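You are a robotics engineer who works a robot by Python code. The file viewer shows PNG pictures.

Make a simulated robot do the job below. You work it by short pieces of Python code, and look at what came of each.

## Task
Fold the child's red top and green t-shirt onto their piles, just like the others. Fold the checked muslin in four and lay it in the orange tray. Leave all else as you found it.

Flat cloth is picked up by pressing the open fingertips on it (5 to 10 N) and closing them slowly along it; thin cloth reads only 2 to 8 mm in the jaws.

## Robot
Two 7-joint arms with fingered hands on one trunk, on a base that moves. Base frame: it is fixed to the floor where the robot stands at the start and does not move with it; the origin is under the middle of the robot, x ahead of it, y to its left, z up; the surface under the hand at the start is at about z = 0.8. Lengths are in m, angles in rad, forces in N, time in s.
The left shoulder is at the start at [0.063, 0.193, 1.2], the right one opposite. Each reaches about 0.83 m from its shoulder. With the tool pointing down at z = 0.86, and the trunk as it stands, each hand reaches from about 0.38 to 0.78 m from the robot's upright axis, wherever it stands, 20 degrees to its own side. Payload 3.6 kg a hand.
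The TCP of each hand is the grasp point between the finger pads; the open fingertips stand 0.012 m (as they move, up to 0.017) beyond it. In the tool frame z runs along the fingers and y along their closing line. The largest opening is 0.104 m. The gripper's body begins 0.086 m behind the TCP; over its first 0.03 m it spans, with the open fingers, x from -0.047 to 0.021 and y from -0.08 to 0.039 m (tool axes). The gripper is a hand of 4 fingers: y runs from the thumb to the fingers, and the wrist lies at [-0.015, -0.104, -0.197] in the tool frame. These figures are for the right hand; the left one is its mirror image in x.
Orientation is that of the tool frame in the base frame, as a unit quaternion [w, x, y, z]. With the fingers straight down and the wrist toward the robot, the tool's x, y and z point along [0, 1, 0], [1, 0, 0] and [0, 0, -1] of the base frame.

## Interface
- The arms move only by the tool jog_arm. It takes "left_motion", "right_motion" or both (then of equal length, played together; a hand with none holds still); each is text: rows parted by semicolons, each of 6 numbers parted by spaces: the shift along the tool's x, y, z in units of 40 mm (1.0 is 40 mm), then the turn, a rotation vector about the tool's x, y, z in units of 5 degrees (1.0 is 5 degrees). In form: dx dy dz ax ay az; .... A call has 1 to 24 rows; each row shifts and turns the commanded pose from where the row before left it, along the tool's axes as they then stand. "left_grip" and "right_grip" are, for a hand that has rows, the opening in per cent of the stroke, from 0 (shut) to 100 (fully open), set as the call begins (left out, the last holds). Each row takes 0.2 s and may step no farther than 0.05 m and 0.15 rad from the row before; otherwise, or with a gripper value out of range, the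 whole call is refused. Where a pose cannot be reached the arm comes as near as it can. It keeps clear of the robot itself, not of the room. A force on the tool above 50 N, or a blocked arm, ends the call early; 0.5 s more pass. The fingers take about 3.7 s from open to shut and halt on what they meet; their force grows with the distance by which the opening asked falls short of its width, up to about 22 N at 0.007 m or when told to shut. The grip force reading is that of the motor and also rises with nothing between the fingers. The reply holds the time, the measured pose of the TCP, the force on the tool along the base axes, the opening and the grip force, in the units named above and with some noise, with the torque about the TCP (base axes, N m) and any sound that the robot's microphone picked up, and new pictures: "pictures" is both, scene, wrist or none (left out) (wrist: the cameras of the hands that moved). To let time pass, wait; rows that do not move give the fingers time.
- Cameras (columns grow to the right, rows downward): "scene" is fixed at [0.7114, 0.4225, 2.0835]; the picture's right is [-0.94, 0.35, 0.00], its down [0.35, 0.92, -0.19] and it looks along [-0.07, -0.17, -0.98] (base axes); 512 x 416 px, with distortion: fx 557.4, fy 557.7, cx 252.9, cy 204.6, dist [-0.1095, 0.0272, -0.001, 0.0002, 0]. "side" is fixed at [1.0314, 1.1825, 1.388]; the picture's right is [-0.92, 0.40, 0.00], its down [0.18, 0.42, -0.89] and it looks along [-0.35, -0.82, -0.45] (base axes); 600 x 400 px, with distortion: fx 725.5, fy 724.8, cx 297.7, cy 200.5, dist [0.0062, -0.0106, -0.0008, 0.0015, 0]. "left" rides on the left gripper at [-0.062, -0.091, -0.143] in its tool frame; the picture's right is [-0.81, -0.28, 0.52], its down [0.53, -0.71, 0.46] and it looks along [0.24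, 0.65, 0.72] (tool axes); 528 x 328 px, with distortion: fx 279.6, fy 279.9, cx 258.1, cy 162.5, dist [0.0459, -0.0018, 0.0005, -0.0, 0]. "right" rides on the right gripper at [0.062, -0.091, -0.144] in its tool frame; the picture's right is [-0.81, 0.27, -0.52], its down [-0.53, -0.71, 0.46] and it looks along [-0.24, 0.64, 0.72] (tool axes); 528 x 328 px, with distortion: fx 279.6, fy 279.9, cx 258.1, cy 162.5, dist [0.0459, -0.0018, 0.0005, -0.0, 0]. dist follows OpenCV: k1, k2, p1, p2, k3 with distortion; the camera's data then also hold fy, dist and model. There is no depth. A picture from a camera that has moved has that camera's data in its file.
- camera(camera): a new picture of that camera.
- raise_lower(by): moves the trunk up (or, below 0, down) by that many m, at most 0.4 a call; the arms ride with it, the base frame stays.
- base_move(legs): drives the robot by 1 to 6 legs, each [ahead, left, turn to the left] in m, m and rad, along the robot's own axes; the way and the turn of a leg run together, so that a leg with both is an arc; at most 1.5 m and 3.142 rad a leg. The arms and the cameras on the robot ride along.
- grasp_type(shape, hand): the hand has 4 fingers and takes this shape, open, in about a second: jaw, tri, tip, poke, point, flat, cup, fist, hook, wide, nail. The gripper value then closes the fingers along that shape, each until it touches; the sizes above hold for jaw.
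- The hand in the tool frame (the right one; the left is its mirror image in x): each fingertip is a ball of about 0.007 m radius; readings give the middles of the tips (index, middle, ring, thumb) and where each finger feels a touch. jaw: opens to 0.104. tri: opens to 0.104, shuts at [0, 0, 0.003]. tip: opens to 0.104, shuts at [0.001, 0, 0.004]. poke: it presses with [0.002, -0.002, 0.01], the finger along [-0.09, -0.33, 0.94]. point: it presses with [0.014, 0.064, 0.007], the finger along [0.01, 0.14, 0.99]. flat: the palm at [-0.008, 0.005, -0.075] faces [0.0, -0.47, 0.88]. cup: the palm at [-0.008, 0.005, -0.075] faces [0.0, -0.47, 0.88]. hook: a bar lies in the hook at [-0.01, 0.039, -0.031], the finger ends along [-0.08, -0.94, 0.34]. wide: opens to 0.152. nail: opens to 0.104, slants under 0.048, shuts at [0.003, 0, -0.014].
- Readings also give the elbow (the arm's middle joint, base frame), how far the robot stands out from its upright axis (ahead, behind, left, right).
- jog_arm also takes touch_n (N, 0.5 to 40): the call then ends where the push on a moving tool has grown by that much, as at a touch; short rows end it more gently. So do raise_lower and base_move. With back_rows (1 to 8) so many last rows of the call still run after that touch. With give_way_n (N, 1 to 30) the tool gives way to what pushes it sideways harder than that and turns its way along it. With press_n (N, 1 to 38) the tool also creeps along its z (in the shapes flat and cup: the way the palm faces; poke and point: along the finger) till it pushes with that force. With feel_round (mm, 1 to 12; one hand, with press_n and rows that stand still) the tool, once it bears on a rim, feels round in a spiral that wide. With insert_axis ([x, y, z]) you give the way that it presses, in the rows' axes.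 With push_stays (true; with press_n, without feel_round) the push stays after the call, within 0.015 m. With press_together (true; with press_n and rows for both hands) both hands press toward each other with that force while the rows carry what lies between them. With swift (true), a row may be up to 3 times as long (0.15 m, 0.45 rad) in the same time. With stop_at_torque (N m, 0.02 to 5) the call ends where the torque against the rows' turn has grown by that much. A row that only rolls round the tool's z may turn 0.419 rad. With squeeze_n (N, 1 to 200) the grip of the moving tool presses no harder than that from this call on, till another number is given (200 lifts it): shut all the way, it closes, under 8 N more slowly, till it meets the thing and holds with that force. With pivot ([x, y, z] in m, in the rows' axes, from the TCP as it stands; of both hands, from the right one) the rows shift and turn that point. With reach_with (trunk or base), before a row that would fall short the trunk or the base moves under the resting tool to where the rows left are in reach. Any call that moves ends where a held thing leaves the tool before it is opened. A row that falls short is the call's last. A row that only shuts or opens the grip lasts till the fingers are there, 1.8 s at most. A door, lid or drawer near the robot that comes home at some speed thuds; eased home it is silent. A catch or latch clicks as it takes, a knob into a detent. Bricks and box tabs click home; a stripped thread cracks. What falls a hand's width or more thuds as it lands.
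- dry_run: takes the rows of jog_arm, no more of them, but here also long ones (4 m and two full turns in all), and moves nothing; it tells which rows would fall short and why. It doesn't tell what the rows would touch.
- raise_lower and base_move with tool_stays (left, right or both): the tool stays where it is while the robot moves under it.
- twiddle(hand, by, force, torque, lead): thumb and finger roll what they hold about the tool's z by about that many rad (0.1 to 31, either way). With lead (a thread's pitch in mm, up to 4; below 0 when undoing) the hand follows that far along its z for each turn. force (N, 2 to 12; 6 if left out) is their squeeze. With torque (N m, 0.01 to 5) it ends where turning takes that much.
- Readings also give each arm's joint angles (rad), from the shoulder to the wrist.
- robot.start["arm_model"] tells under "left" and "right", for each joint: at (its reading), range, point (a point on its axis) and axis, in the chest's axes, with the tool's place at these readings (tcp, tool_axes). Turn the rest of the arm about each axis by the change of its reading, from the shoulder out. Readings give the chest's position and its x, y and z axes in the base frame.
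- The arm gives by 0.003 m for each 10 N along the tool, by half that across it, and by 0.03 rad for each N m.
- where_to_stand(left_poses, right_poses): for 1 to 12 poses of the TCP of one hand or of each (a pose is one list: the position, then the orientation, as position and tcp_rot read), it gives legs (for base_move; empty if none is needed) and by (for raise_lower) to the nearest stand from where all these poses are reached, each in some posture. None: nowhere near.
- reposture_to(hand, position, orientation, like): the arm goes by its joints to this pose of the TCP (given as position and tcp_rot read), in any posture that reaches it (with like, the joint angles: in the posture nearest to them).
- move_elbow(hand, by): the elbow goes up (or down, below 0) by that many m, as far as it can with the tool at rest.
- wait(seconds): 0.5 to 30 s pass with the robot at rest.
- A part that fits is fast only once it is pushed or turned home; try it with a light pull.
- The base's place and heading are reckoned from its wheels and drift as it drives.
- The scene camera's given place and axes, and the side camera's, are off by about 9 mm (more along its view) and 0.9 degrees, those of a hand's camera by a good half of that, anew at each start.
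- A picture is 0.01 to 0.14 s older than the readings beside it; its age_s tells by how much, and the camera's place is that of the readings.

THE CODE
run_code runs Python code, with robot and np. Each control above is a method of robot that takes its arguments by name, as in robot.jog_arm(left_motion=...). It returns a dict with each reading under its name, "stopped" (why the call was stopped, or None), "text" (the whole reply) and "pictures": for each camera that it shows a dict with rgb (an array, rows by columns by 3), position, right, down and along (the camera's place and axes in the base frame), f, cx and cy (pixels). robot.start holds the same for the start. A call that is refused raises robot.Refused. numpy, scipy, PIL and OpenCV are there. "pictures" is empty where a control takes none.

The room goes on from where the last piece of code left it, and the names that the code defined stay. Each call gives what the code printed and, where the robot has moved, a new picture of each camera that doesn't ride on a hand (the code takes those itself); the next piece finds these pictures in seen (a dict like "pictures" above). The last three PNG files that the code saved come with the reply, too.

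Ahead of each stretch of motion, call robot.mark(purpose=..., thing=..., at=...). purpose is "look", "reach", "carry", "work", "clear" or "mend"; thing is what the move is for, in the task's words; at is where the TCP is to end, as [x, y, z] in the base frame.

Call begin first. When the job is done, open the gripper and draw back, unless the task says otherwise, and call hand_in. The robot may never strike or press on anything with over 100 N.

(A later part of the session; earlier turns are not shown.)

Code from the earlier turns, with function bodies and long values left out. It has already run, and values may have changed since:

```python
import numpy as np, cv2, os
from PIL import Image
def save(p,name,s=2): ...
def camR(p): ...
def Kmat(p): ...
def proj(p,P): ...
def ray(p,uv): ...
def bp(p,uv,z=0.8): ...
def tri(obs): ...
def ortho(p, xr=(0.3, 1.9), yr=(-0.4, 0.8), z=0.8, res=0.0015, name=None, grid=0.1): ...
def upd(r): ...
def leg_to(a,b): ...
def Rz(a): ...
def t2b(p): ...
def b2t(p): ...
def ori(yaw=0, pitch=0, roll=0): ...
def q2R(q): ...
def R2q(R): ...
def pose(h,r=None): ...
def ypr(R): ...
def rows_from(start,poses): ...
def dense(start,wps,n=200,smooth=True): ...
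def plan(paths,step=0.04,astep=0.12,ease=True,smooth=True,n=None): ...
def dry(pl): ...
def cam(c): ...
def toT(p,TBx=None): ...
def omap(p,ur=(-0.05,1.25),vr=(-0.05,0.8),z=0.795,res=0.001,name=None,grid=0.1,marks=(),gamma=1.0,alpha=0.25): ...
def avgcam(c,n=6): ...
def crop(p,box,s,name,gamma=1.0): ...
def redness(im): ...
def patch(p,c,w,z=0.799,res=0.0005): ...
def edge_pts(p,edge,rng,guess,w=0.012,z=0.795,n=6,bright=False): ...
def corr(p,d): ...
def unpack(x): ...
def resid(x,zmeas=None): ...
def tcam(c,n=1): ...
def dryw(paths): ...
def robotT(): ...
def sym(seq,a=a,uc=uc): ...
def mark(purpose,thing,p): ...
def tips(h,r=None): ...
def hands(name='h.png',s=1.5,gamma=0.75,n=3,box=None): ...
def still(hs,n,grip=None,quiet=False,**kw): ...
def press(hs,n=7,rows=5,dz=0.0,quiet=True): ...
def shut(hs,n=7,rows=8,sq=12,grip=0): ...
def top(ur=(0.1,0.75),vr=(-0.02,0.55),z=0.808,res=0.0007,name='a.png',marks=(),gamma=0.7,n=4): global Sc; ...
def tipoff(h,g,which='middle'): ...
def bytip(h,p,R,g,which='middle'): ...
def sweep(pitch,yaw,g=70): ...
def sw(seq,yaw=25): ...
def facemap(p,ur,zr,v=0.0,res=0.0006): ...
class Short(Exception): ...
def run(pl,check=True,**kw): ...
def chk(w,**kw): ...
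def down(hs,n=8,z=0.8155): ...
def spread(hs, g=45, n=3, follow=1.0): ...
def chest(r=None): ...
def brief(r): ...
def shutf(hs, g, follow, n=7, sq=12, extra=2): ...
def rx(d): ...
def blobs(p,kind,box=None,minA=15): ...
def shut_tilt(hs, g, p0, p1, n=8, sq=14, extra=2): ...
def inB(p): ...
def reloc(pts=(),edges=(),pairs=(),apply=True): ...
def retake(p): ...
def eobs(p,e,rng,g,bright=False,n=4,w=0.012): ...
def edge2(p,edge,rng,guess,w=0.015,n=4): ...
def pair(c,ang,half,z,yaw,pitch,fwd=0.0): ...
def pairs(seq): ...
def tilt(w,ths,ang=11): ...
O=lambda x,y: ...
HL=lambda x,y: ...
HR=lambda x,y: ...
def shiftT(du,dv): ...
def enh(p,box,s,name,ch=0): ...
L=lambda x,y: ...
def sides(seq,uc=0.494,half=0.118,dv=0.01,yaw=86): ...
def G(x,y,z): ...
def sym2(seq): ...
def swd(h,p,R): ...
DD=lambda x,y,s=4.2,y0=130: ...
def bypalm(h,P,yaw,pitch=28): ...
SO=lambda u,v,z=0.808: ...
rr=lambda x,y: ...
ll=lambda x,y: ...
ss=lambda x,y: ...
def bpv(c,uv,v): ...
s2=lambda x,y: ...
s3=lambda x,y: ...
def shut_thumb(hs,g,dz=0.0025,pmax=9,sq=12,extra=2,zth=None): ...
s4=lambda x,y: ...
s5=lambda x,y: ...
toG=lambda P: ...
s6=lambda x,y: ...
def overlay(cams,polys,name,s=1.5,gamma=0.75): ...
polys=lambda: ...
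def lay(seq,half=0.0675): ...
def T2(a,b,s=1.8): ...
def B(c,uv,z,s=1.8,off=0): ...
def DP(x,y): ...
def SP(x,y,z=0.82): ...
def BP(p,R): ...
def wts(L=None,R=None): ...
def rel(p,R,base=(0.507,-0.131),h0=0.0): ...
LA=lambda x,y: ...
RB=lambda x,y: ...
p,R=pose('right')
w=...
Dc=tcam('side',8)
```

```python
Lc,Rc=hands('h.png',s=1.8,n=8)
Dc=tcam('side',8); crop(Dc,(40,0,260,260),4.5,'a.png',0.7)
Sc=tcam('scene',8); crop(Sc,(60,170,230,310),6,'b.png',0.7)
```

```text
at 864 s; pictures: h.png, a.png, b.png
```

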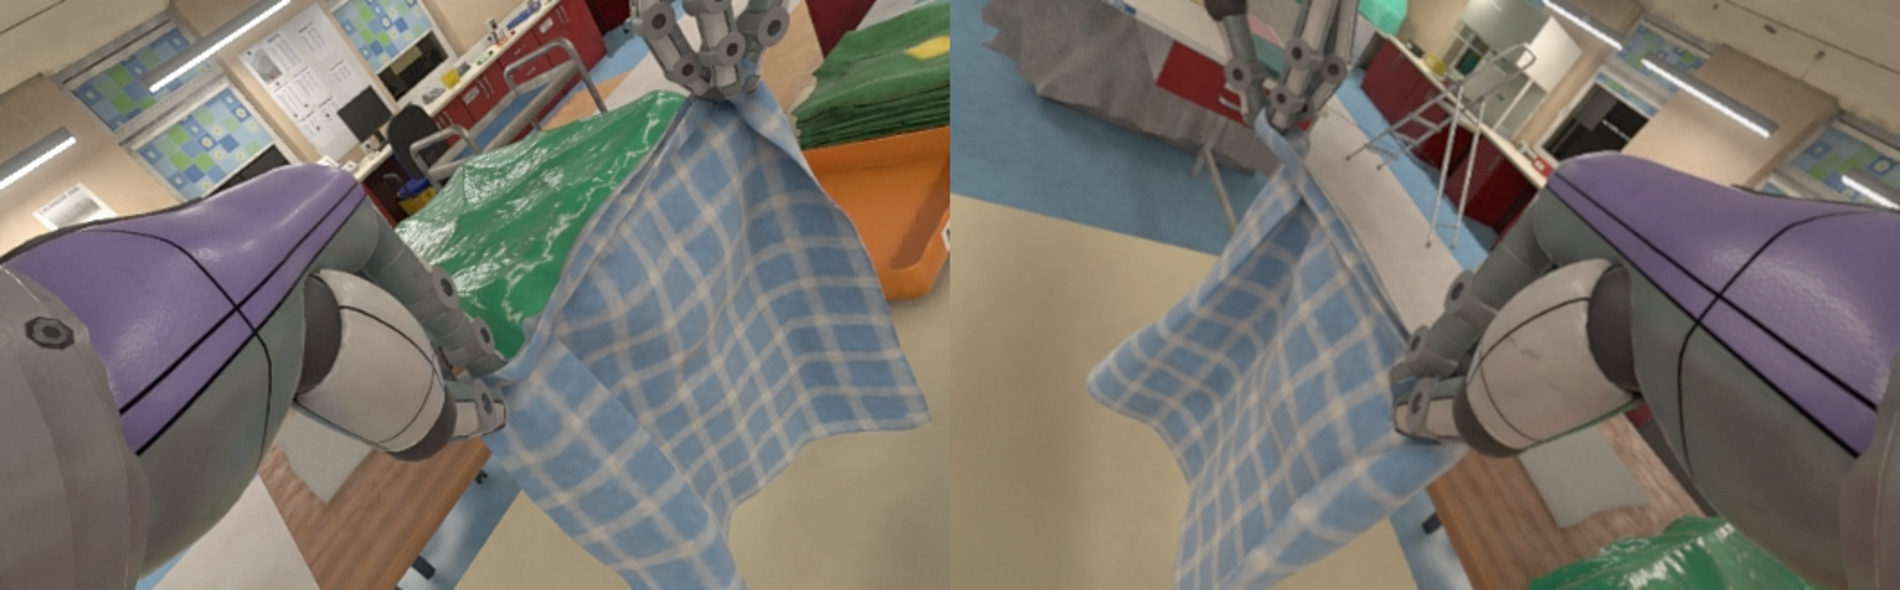

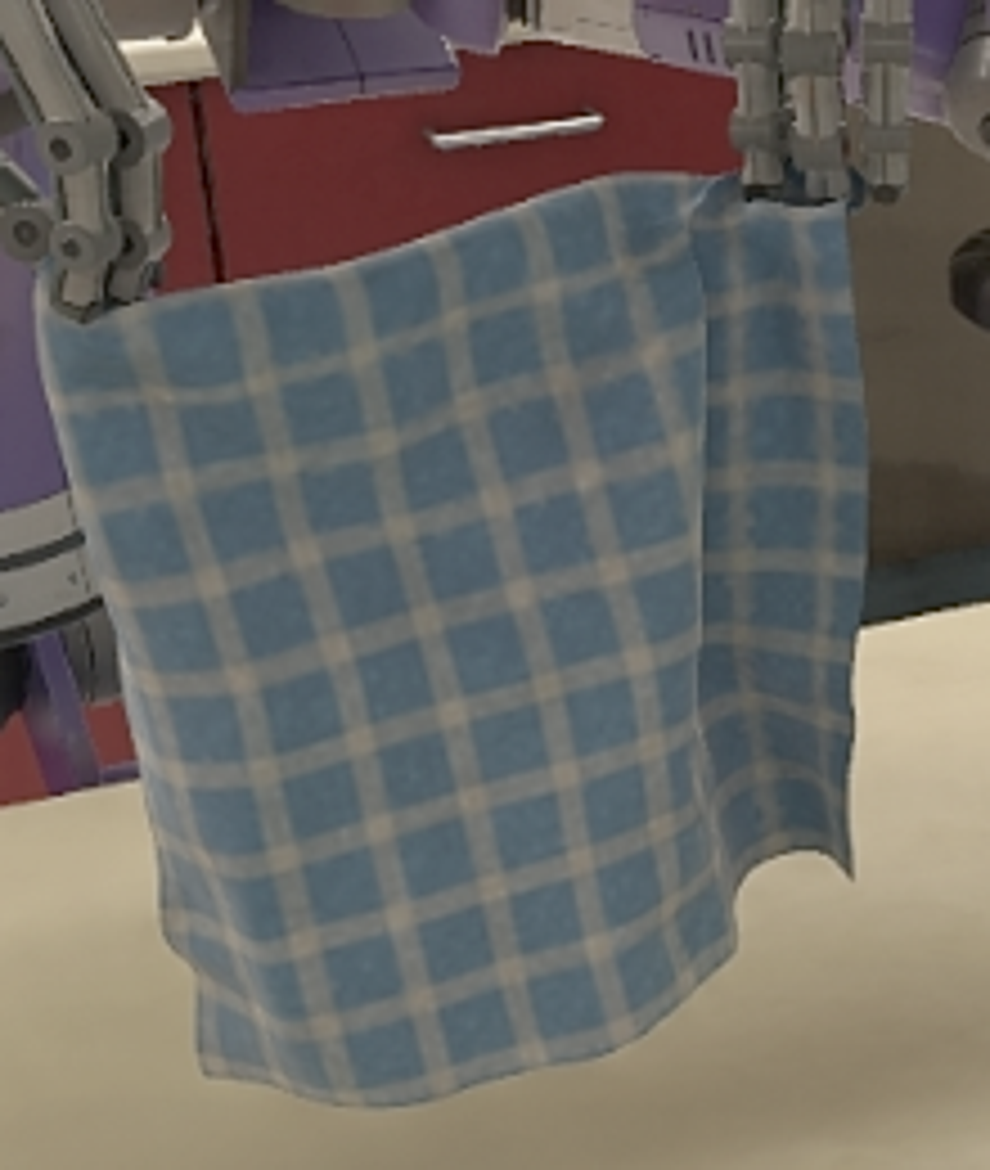

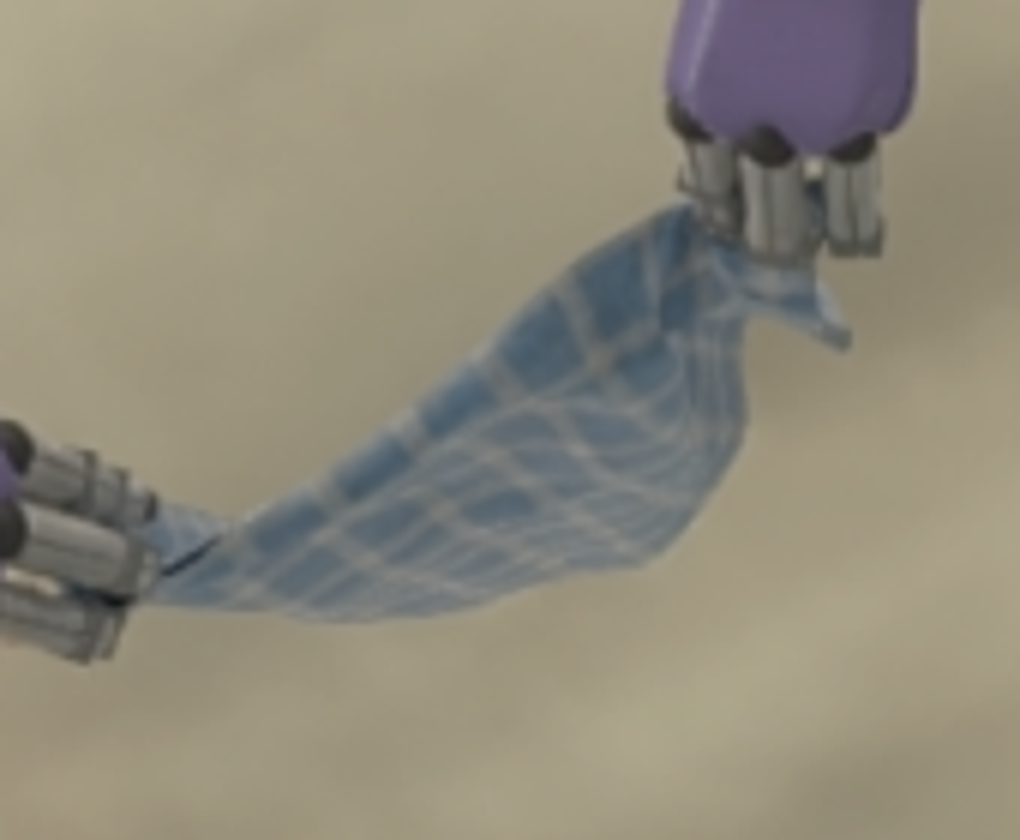

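```python
sd=lambda x,y:(Dc,np.array([(x+0.5)/4.5+40-0.5,(y+0.5)/4.5-0.5]))
hl=lambda x,y:(Lc,np.array([(x+0.5)/1.8-0.5,(y+0.5)/1.8-0.5]))
hr=lambda x,y:(Rc,np.array([(x-950.4+0.5)/1.8-0.5,(y+0.5)/1.8-0.5]))
sc=lambda x,y:(Sc,np.array([(x+0.5)/6+60-0.5,(y+0.5)/6+170-0.5]))
for nm,o in dict(R1=[hl(928,420),sd(205,1075)],R2=[hl(928,420),sd(165,935)],L1=[hr(1088,378),sd(853,880)],L2=[sc(848,345),sd(853,880)],mid=[sc(650,562),sd(735,945)],mid2=[sc(350,620),sd(380,1105)]).items():
    X,e=tri(o); print(nm,np.round(X,3),round(e[0],4))
```

```text
R1 [0.532 0.401 0.869] 0.0004
R2 [0.523 0.386 0.906] 0.0141
L1 [0.31  0.412 0.884] 0.0061
L2 [0.318 0.438 0.902] 0.0006
mid [0.398 0.485 0.921] 0.017
mid2 [0.507 0.448 0.877] 0.0179
at 864 s; pictures: none, as the robot has not moved
```

```python
UC=0.435
def mus(seq,half=0.104,yl=-38,yr=55):
    return {'left':[((UC-half,v,z-dl),ori(yl,p)) for v,z,p,dl in seq],'right':[((UC+half,v,z),ori(yr,p)) for v,z,p,dl in seq]}
mark('work','checked muslin',(0.435,0.58,0.83))
w=mus([(0.36,1.125,16,0.008),(0.325,1.095,12,0.012),(0.345,1.055,12,0.012),(0.43,0.985,16,0.01),(0.50,0.915,20,0.006)])
for h in w: print([swd(h,*x) for x in w[h]])
print(chk(w,step=0.025)); run(plan(w,step=0.025))
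Lc,Rc=hands('h.png',s=1.8,n=4)
top(ur=(0.2,0.7),vr=(0.22,0.66),res=0.0005)
```

```text
[0.329, 0.296, 0.305, 0.377, 0.45]
[0.361, 0.329, 0.338, 0.41, 0.484]
every row is in reach
t=867.5 stopped=None
  left: p=[0.3303 0.5006 0.9102] ypr=[-38.2  20.2  -0.2] F=[3.9 0.4 0.1] open=0.0 grip=11.7
  right: p=[0.5409 0.4997 0.9145] ypr=[54.8 19.7  0.2] F=[-3.9 -0.3  0. ] open=0.0 grip=12.1 
  left joints allow a turn about the tool's z of: [2.618, -2.094] | right joints allow a turn about the tool's z of: [3.142, -1.222] | stops so far: 1
  elbows [0.099 0.119 1.013] [0.851 0.183 1.028] trunk [-0.398, 0.138]
at 868 s; pictures: scene, side, h.png, a.png
```

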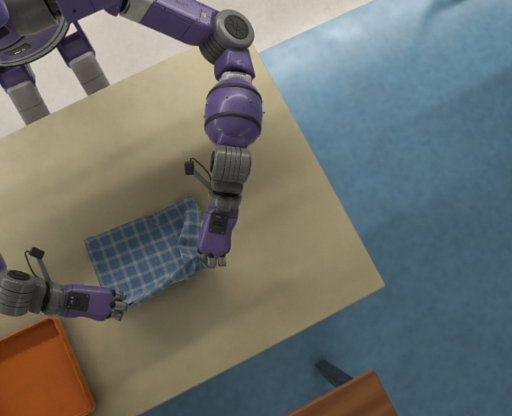

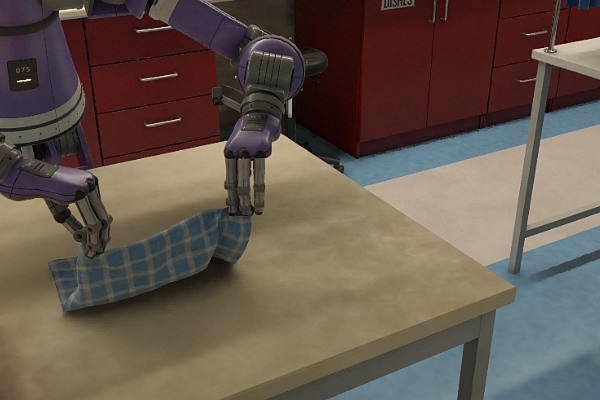

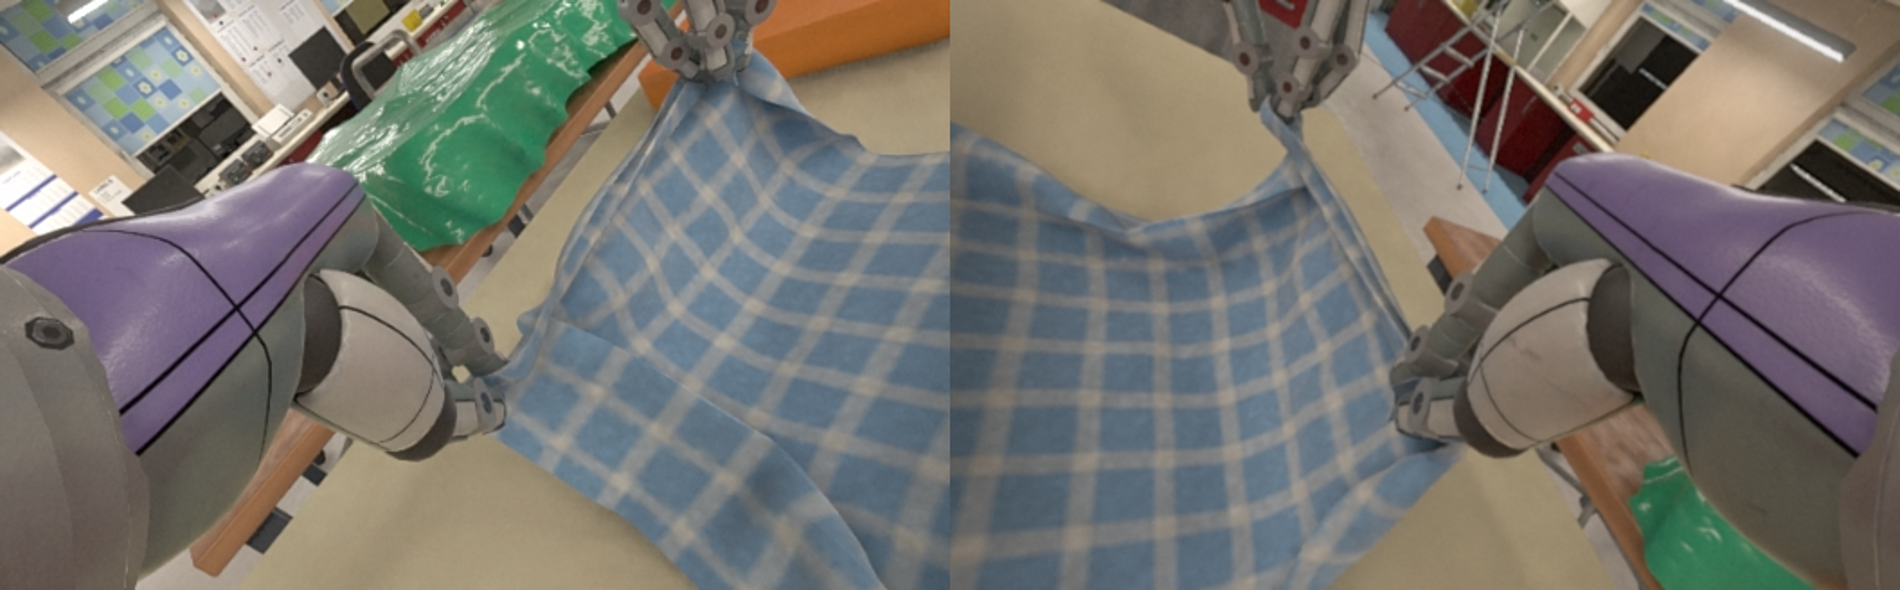

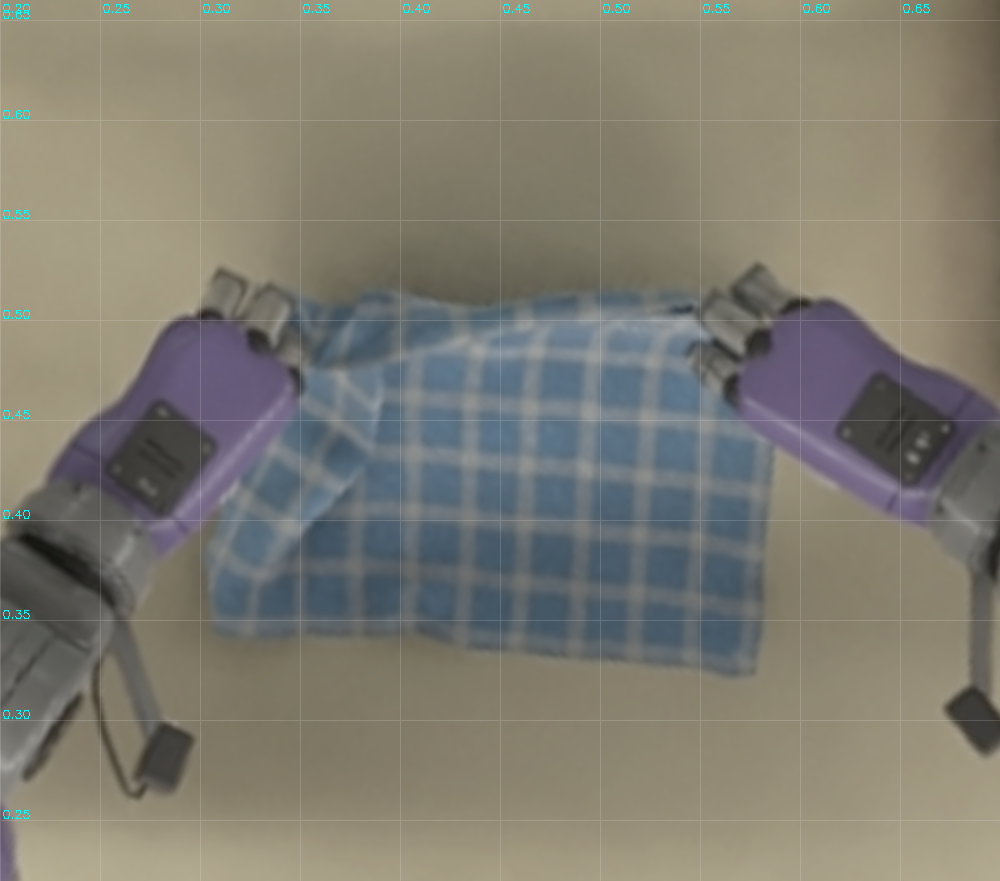

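```python
w=mus([(0.55,0.868,22,0.002),(0.583,0.832,22,0.0)],half=0.102)
print(chk(w,step=0.02)); run(plan(w,step=0.02),quiet=True)
La,Ra=hands('b.png',s=1.8,n=3)
mark('clear','checked muslin',(0.435,0.47,0.92))
w=mus([(0.592,0.836,22,0.0)],half=0.114)
run(plan(w,n=7,ease=False),grip={'left':45,'right':45},hold=1,quiet=True)
w={'left':[((0.312,0.592,0.885),ori(-36,18)),((0.265,0.47,0.94),ori(-20,8))],'right':[((0.558,0.592,0.885),ori(52,18)),((0.60,0.46,0.94),ori(20,8))]}
print(chk(w)); run(plan(w,step=0.03))
Lc,Rc=hands('h.png',s=1.8,n=4)
top(ur=(0.2,0.7),vr=(0.25,0.70),res=0.0005)
```

```text
every row is in reach
every row is in reach
t=873.4 stopped=None
  left: p=[0.2661 0.4699 0.9398] ypr=[-19.8   8.4   0. ] F=[-0.   0.2 -0.1] open=0.0456 grip=0.0
  right: p=[0.6007 0.4597 0.9404] ypr=[19.8  8.1  0.1] F=[0.5 0.6 0. ] open=0.0451 grip=0.1 
  left joints allow a turn about the tool's z of: [2.793, -2.793] | right joints allow a turn about the tool's z of: [2.618, -3.142] | stops so far: 1
  elbows [0.065 0.106 1.057] [0.889 0.175 1.065] trunk [-0.398, 0.138]
at 873 s; pictures: scene, side, b.png, h.png, a.png
```

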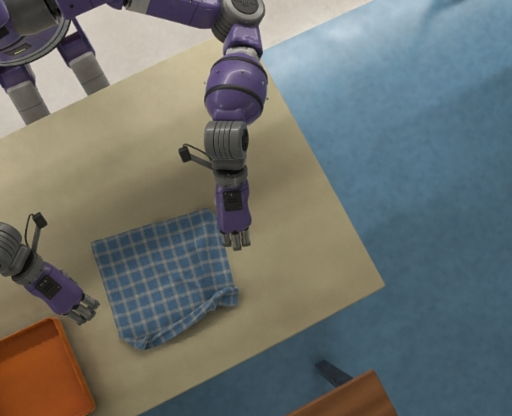

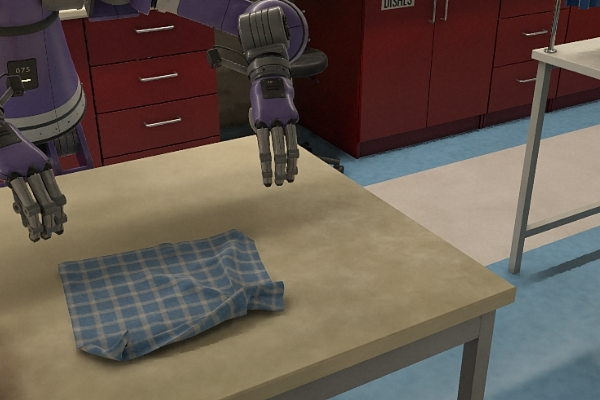

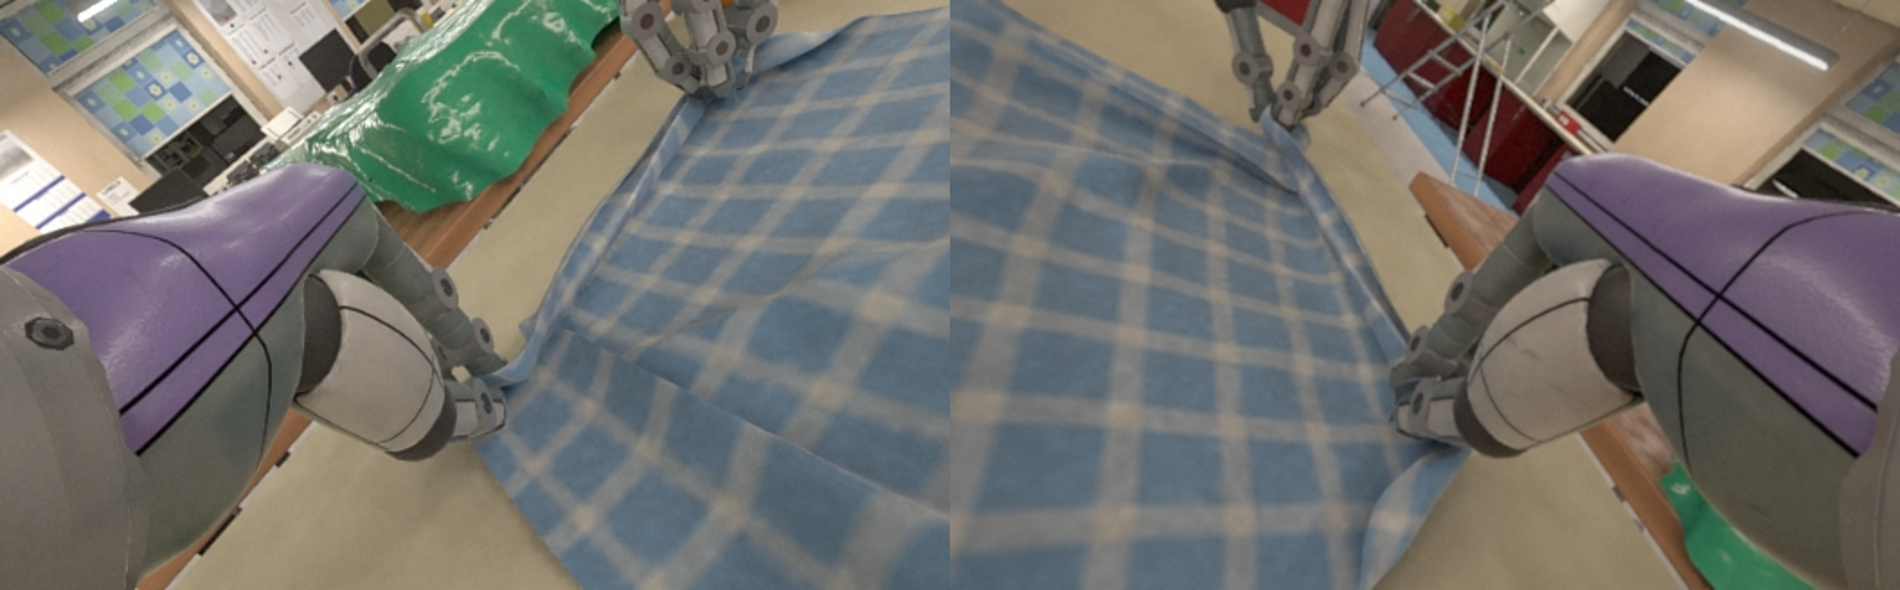

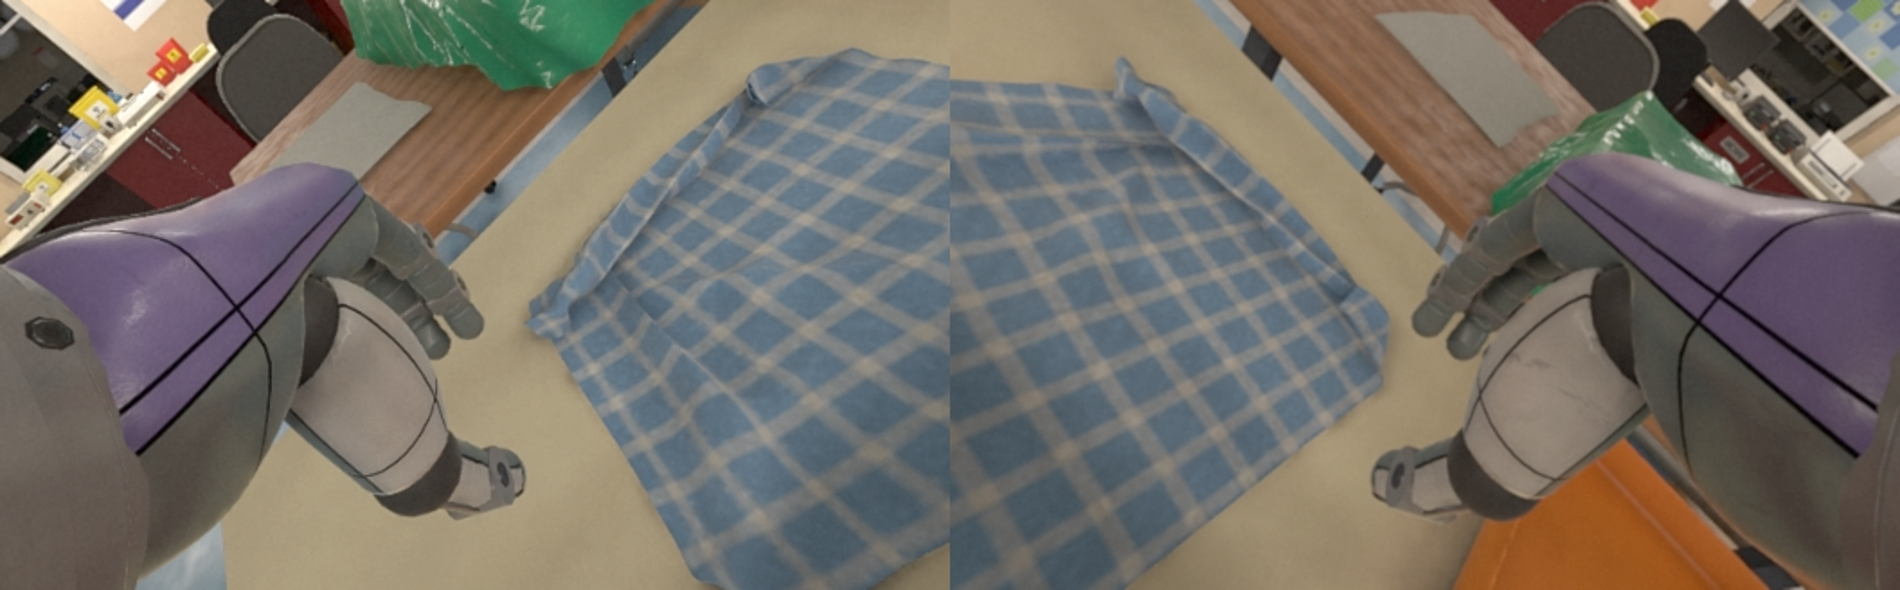

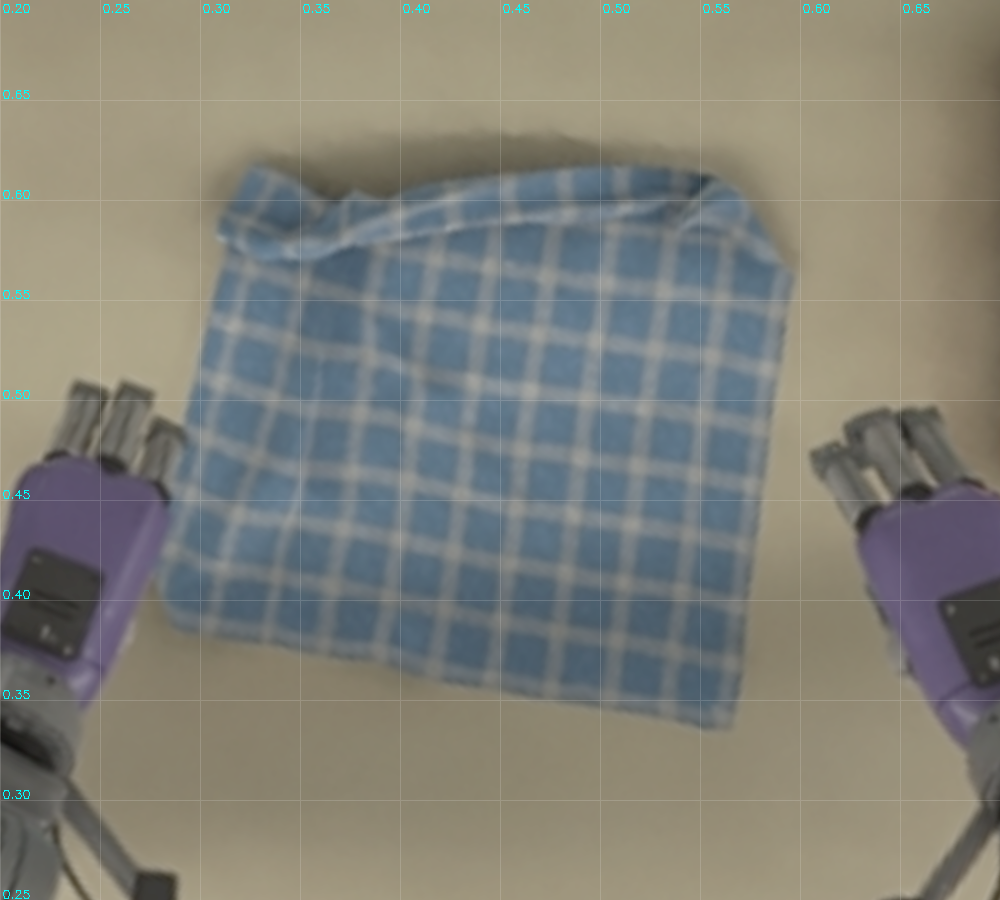

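```python
Dc=tcam('side',16); crop(Dc,(45,215,300,375),6,'a.png',0.7)
Lc=tcam('left',10); Rc=tcam('right',10)
crop(Lc,(280,15,500,215),6,'b.png',0.7); crop(Rc,(70,20,260,230),6,'c.png',0.7)
```

```text
at 873 s; pictures: a.png, b.png, c.png
```

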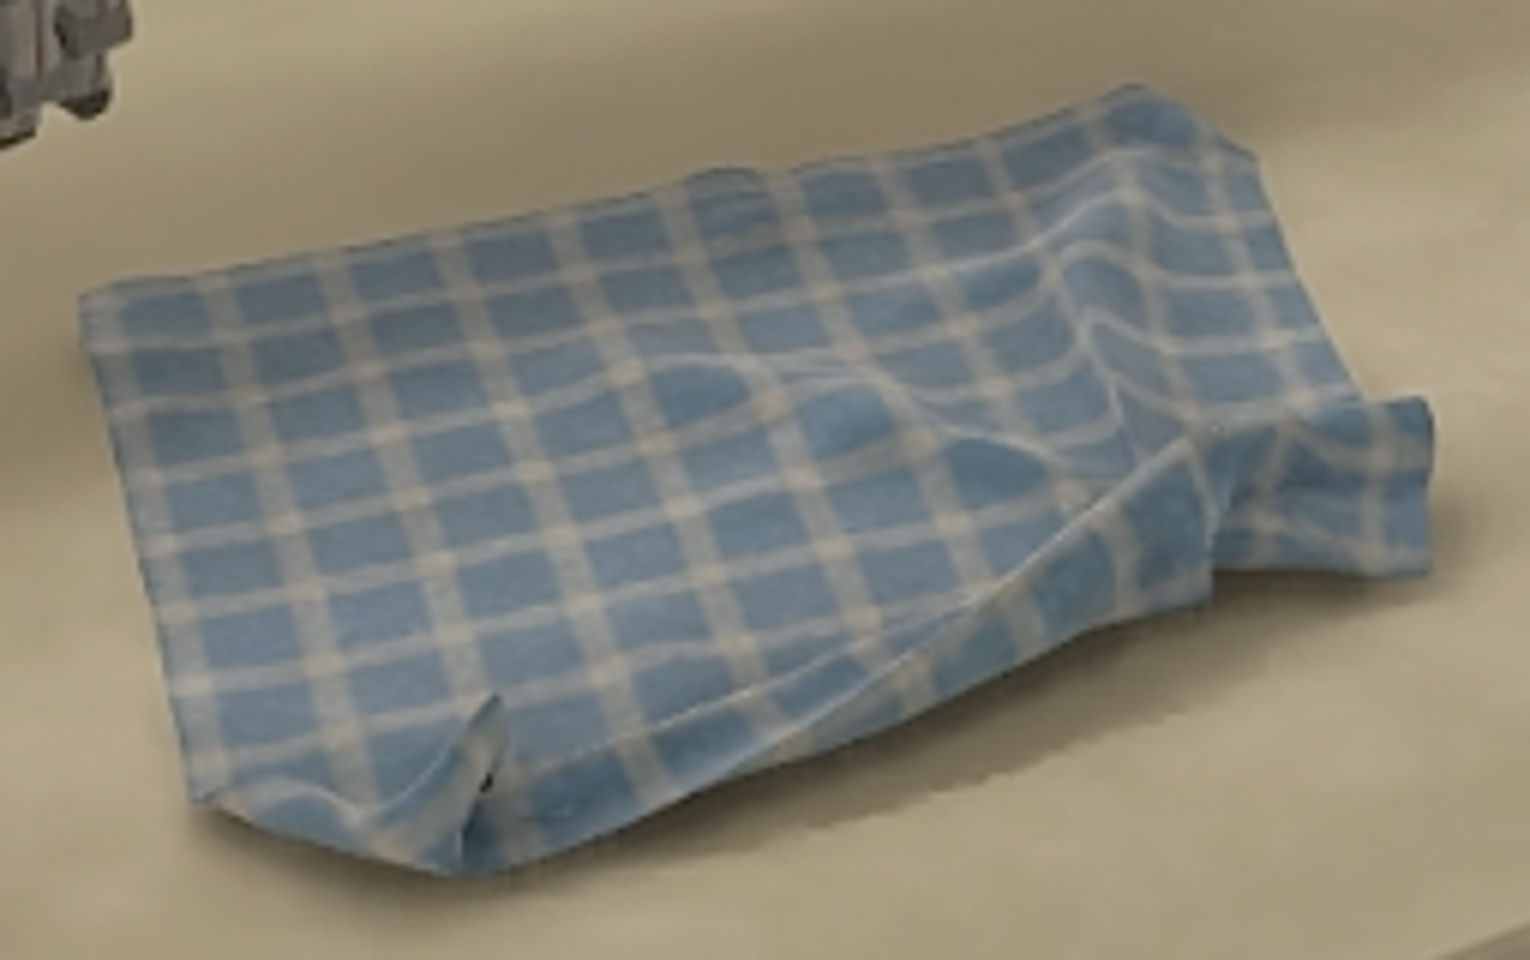

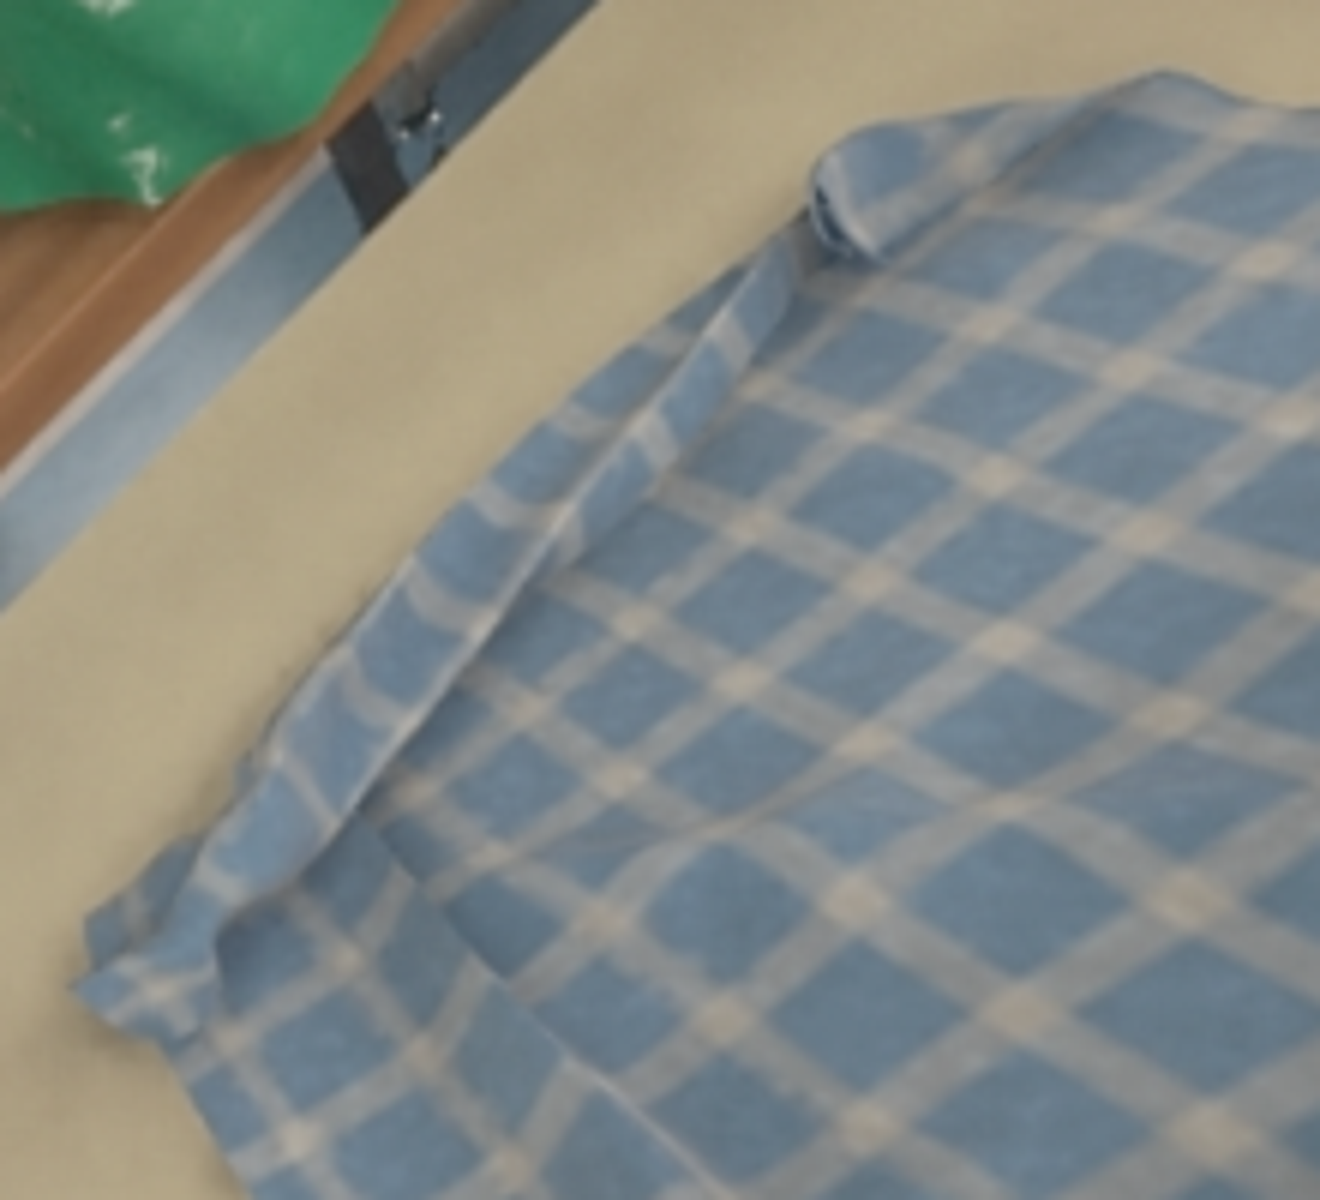

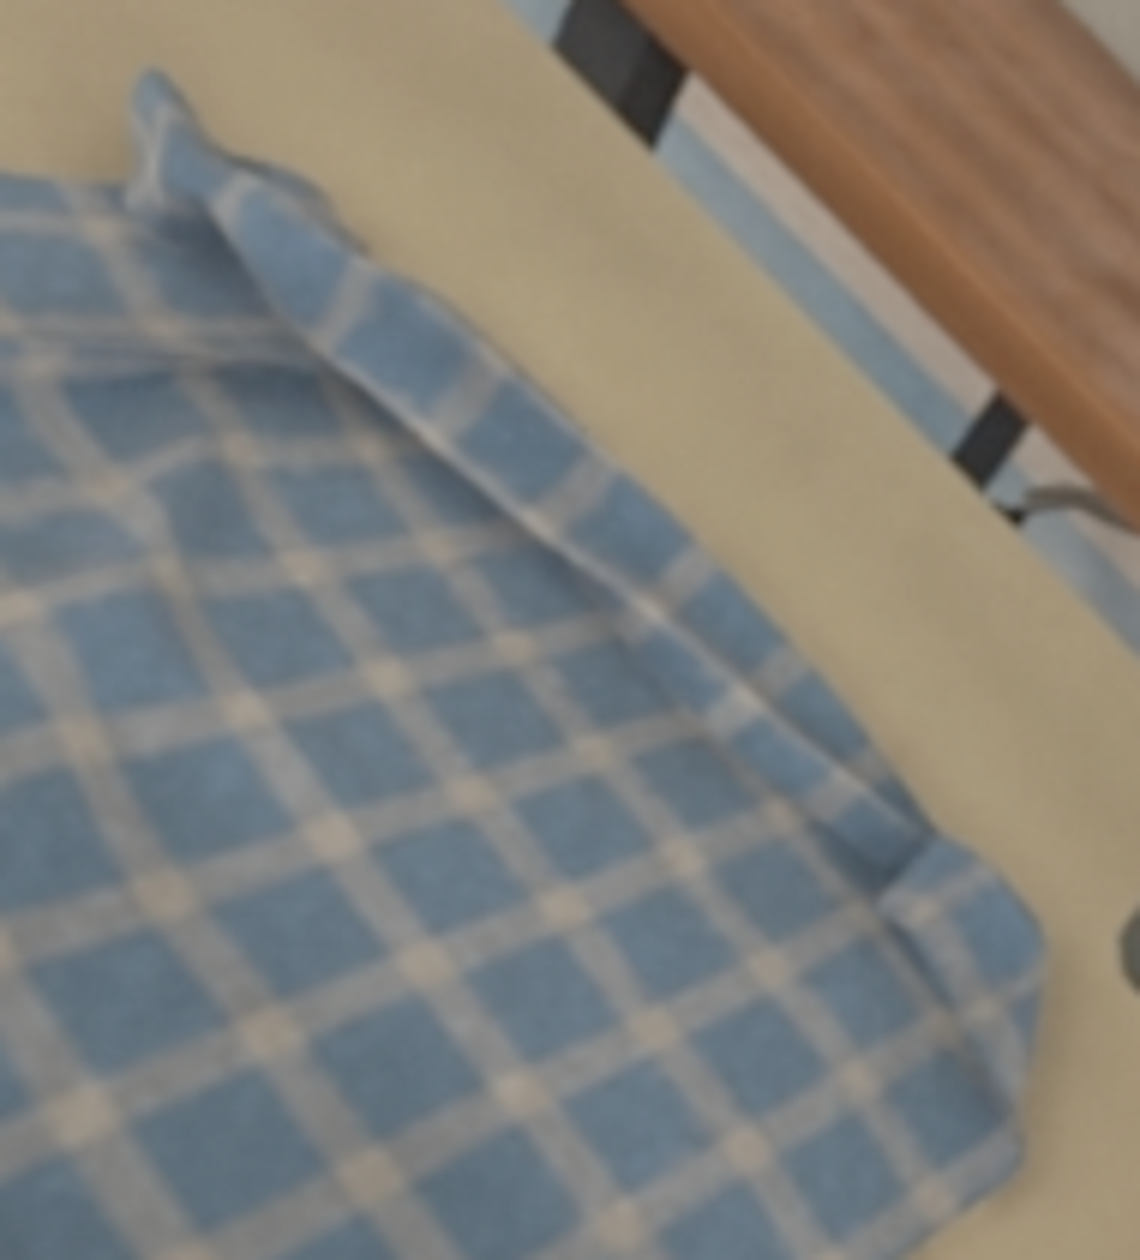

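```python
Sc=tcam('scene',12)
sd=lambda x,y:(Dc,np.array([(x+0.5)/6+45-0.5,(y+0.5)/6+215-0.5]))
lb=lambda x,y:(Lc,np.array([(x+0.5)/6+280-0.5,(y+0.5)/6+15-0.5]))
rc=lambda x,y:(Rc,np.array([(x+0.5)/6+70-0.5,(y+0.5)/6+20-0.5]))
so=lambda x,y:(Sc,proj(Sc,np.array([[0.2+x*0.0005,0.70-y*0.0005,0.808]]))[0])
for nm,o in dict(Ctip=[lb(872,260),rc(882,905),sd(498,695)],Cbase=[lb(1165,72),rc(1022,1160),sd(195,798)],Cfold=[rc(1045,940),sd(455,875)],
   Dtop=[lb(72,988),rc(152,70),sd(1430,402)],Dlow=[lb(88,920),sd(1430,573)],Dnear=[lb(185,1045),rc(135,205)],hem1=[lb(335,835),rc(325,350),sd(1100,505)],hemM=[lb(555,535),rc(650,610),sd(850,640)],
   B=[so(732,728),sd(80,295)],A1=[so(175,630),sd(1135,85)],A2=[so(155,590),sd(1255,160)],x=[lb(1015,1012),so(340,470)]).items():
    X,e=tri(o); print(nm,np.round(X,3),np.round(e,4))
im=omap(Sc,ur=(0.26,0.62),vr=(0.30,0.66),z=0.805,res=0.0003,grid=0.02,gamma=0.65,alpha=0.12); Image.fromarray(im).save('a.png')
```

```text
Ctip [0.535 0.578 0.816] [0.0038 0.006  0.0041]
Cbase [0.597 0.565 0.806] [0.002  0.0021 0.0013]
Cfold [0.563 0.617 0.807] [0.0066 0.0066]
Dtop [0.309 0.587 0.824] [0.0007 0.0023 0.0024]
Dlow [0.325 0.619 0.802] [0.0001 0.0001]
Dnear [0.318 0.582 0.793] [0.0019 0.0019]
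hem1 [0.378 0.574 0.813] [0.009  0.0024 0.0086]
hemM [0.456 0.592 0.811] [0.0041 0.0032 0.0027]
B [0.567 0.335 0.801] [0.0006 0.0006]
A1 [0.288 0.385 0.809] [0.0005 0.0005]
A2 [0.271 0.405 0.791] [0.0075 0.0075]
x [0.381 0.459 0.822] [0.0145 0.0145]
at 873 s; pictures: a.png
```

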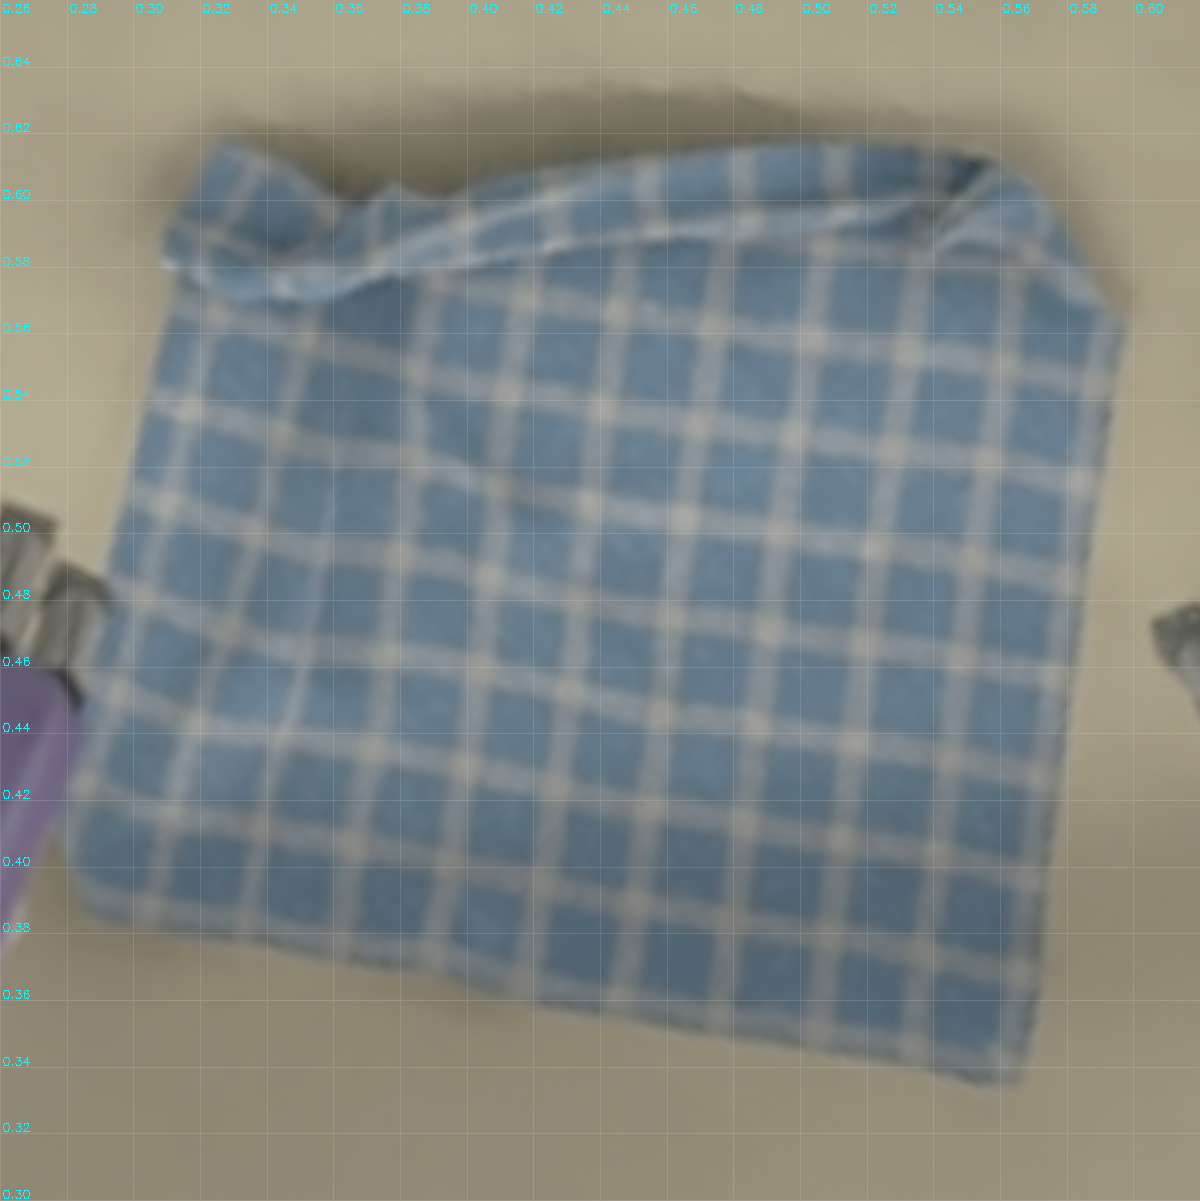

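```python
mark('reach','checked muslin',(0.444,0.515,0.813))
PLm=np.array([0.329,0.5375]); PRm=np.array([0.559,0.493])
w={'left':[((0.315,0.515,0.875),ori(-12,2)),((*(PLm+[-0.002,-0.008]),0.835),ori(-11,0))],'right':[((0.568,0.485,0.875),ori(0,2)),((*PRm,0.835),ori(-8,0))]}
print(chk(w)); run(plan(w,step=0.025),grip={'left':42,'right':46})
Lc,Rc=hands('h.png',s=1.8,n=8)
def tipmarks(h,z=0.803): 
    t=tips(h).copy(); t[:,2]=z; return t
def dots(cams,pts,name,box=None,s=4,gamma=0.7):
    ims=[]
    for c,P,b in zip(cams,pts,box):
        im=(255*(c['rgb'][b[1]:b[3],b[0]:b[2]]/255.)**gamma).astype(np.uint8); im=cv2.resize(im,None,fx=s,fy=s,interpolation=cv2.INTER_CUBIC)
        for q in proj(c,np.array(P)): cv2.drawMarker(im,(int((q[0]-b[0]+0.5)*s),int((q[1]-b[1]+0.5)*s)),(255,255,0),cv2.MARKER_CROSS,12,1)
        ims.append(im)
    Image.fromarray(np.concatenate(ims,1)).save(name)
a=omap(Lc,ur=(0.28,0.46),vr=(0.44,0.62),z=0.803,res=0.00025,grid=0.02,gamma=0.65,alpha=0.15,marks=[tuple(PLm)])
b=omap(Rc,ur=(0.43,0.61),vr=(0.41,0.59),z=0.803,res=0.00025,grid=0.02,gamma=0.65,alpha=0.15,marks=[tuple(PRm)])
Image.fromarray(np.concatenate([a[:719],b[:719]],1)).save('a.png')
```

```text
every row is in reach
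t=875.3 stopped=None
  left: p=[0.3263 0.5293 0.8345] ypr=[-11.3  -0.1   0.2] F=[ 0.2 -0.1  0.3] open=0.044 grip=0.1
  right: p=[0.559  0.4924 0.8346] ypr=[-7.7 -0.  -0.2] F=[0.4 0.5 0.2] open=0.0475 grip=0.0 
  left joints allow a turn about the tool's z of: [1.222, -1.745] | right joints allow a turn about the tool's z of: [1.396, -1.92] | stops so far: 1
  elbows [0.157 0.175 1.011] [0.788 0.21  1.021] trunk [-0.398, 0.138]
at 875 s; pictures: scene, side, h.png, a.png
```

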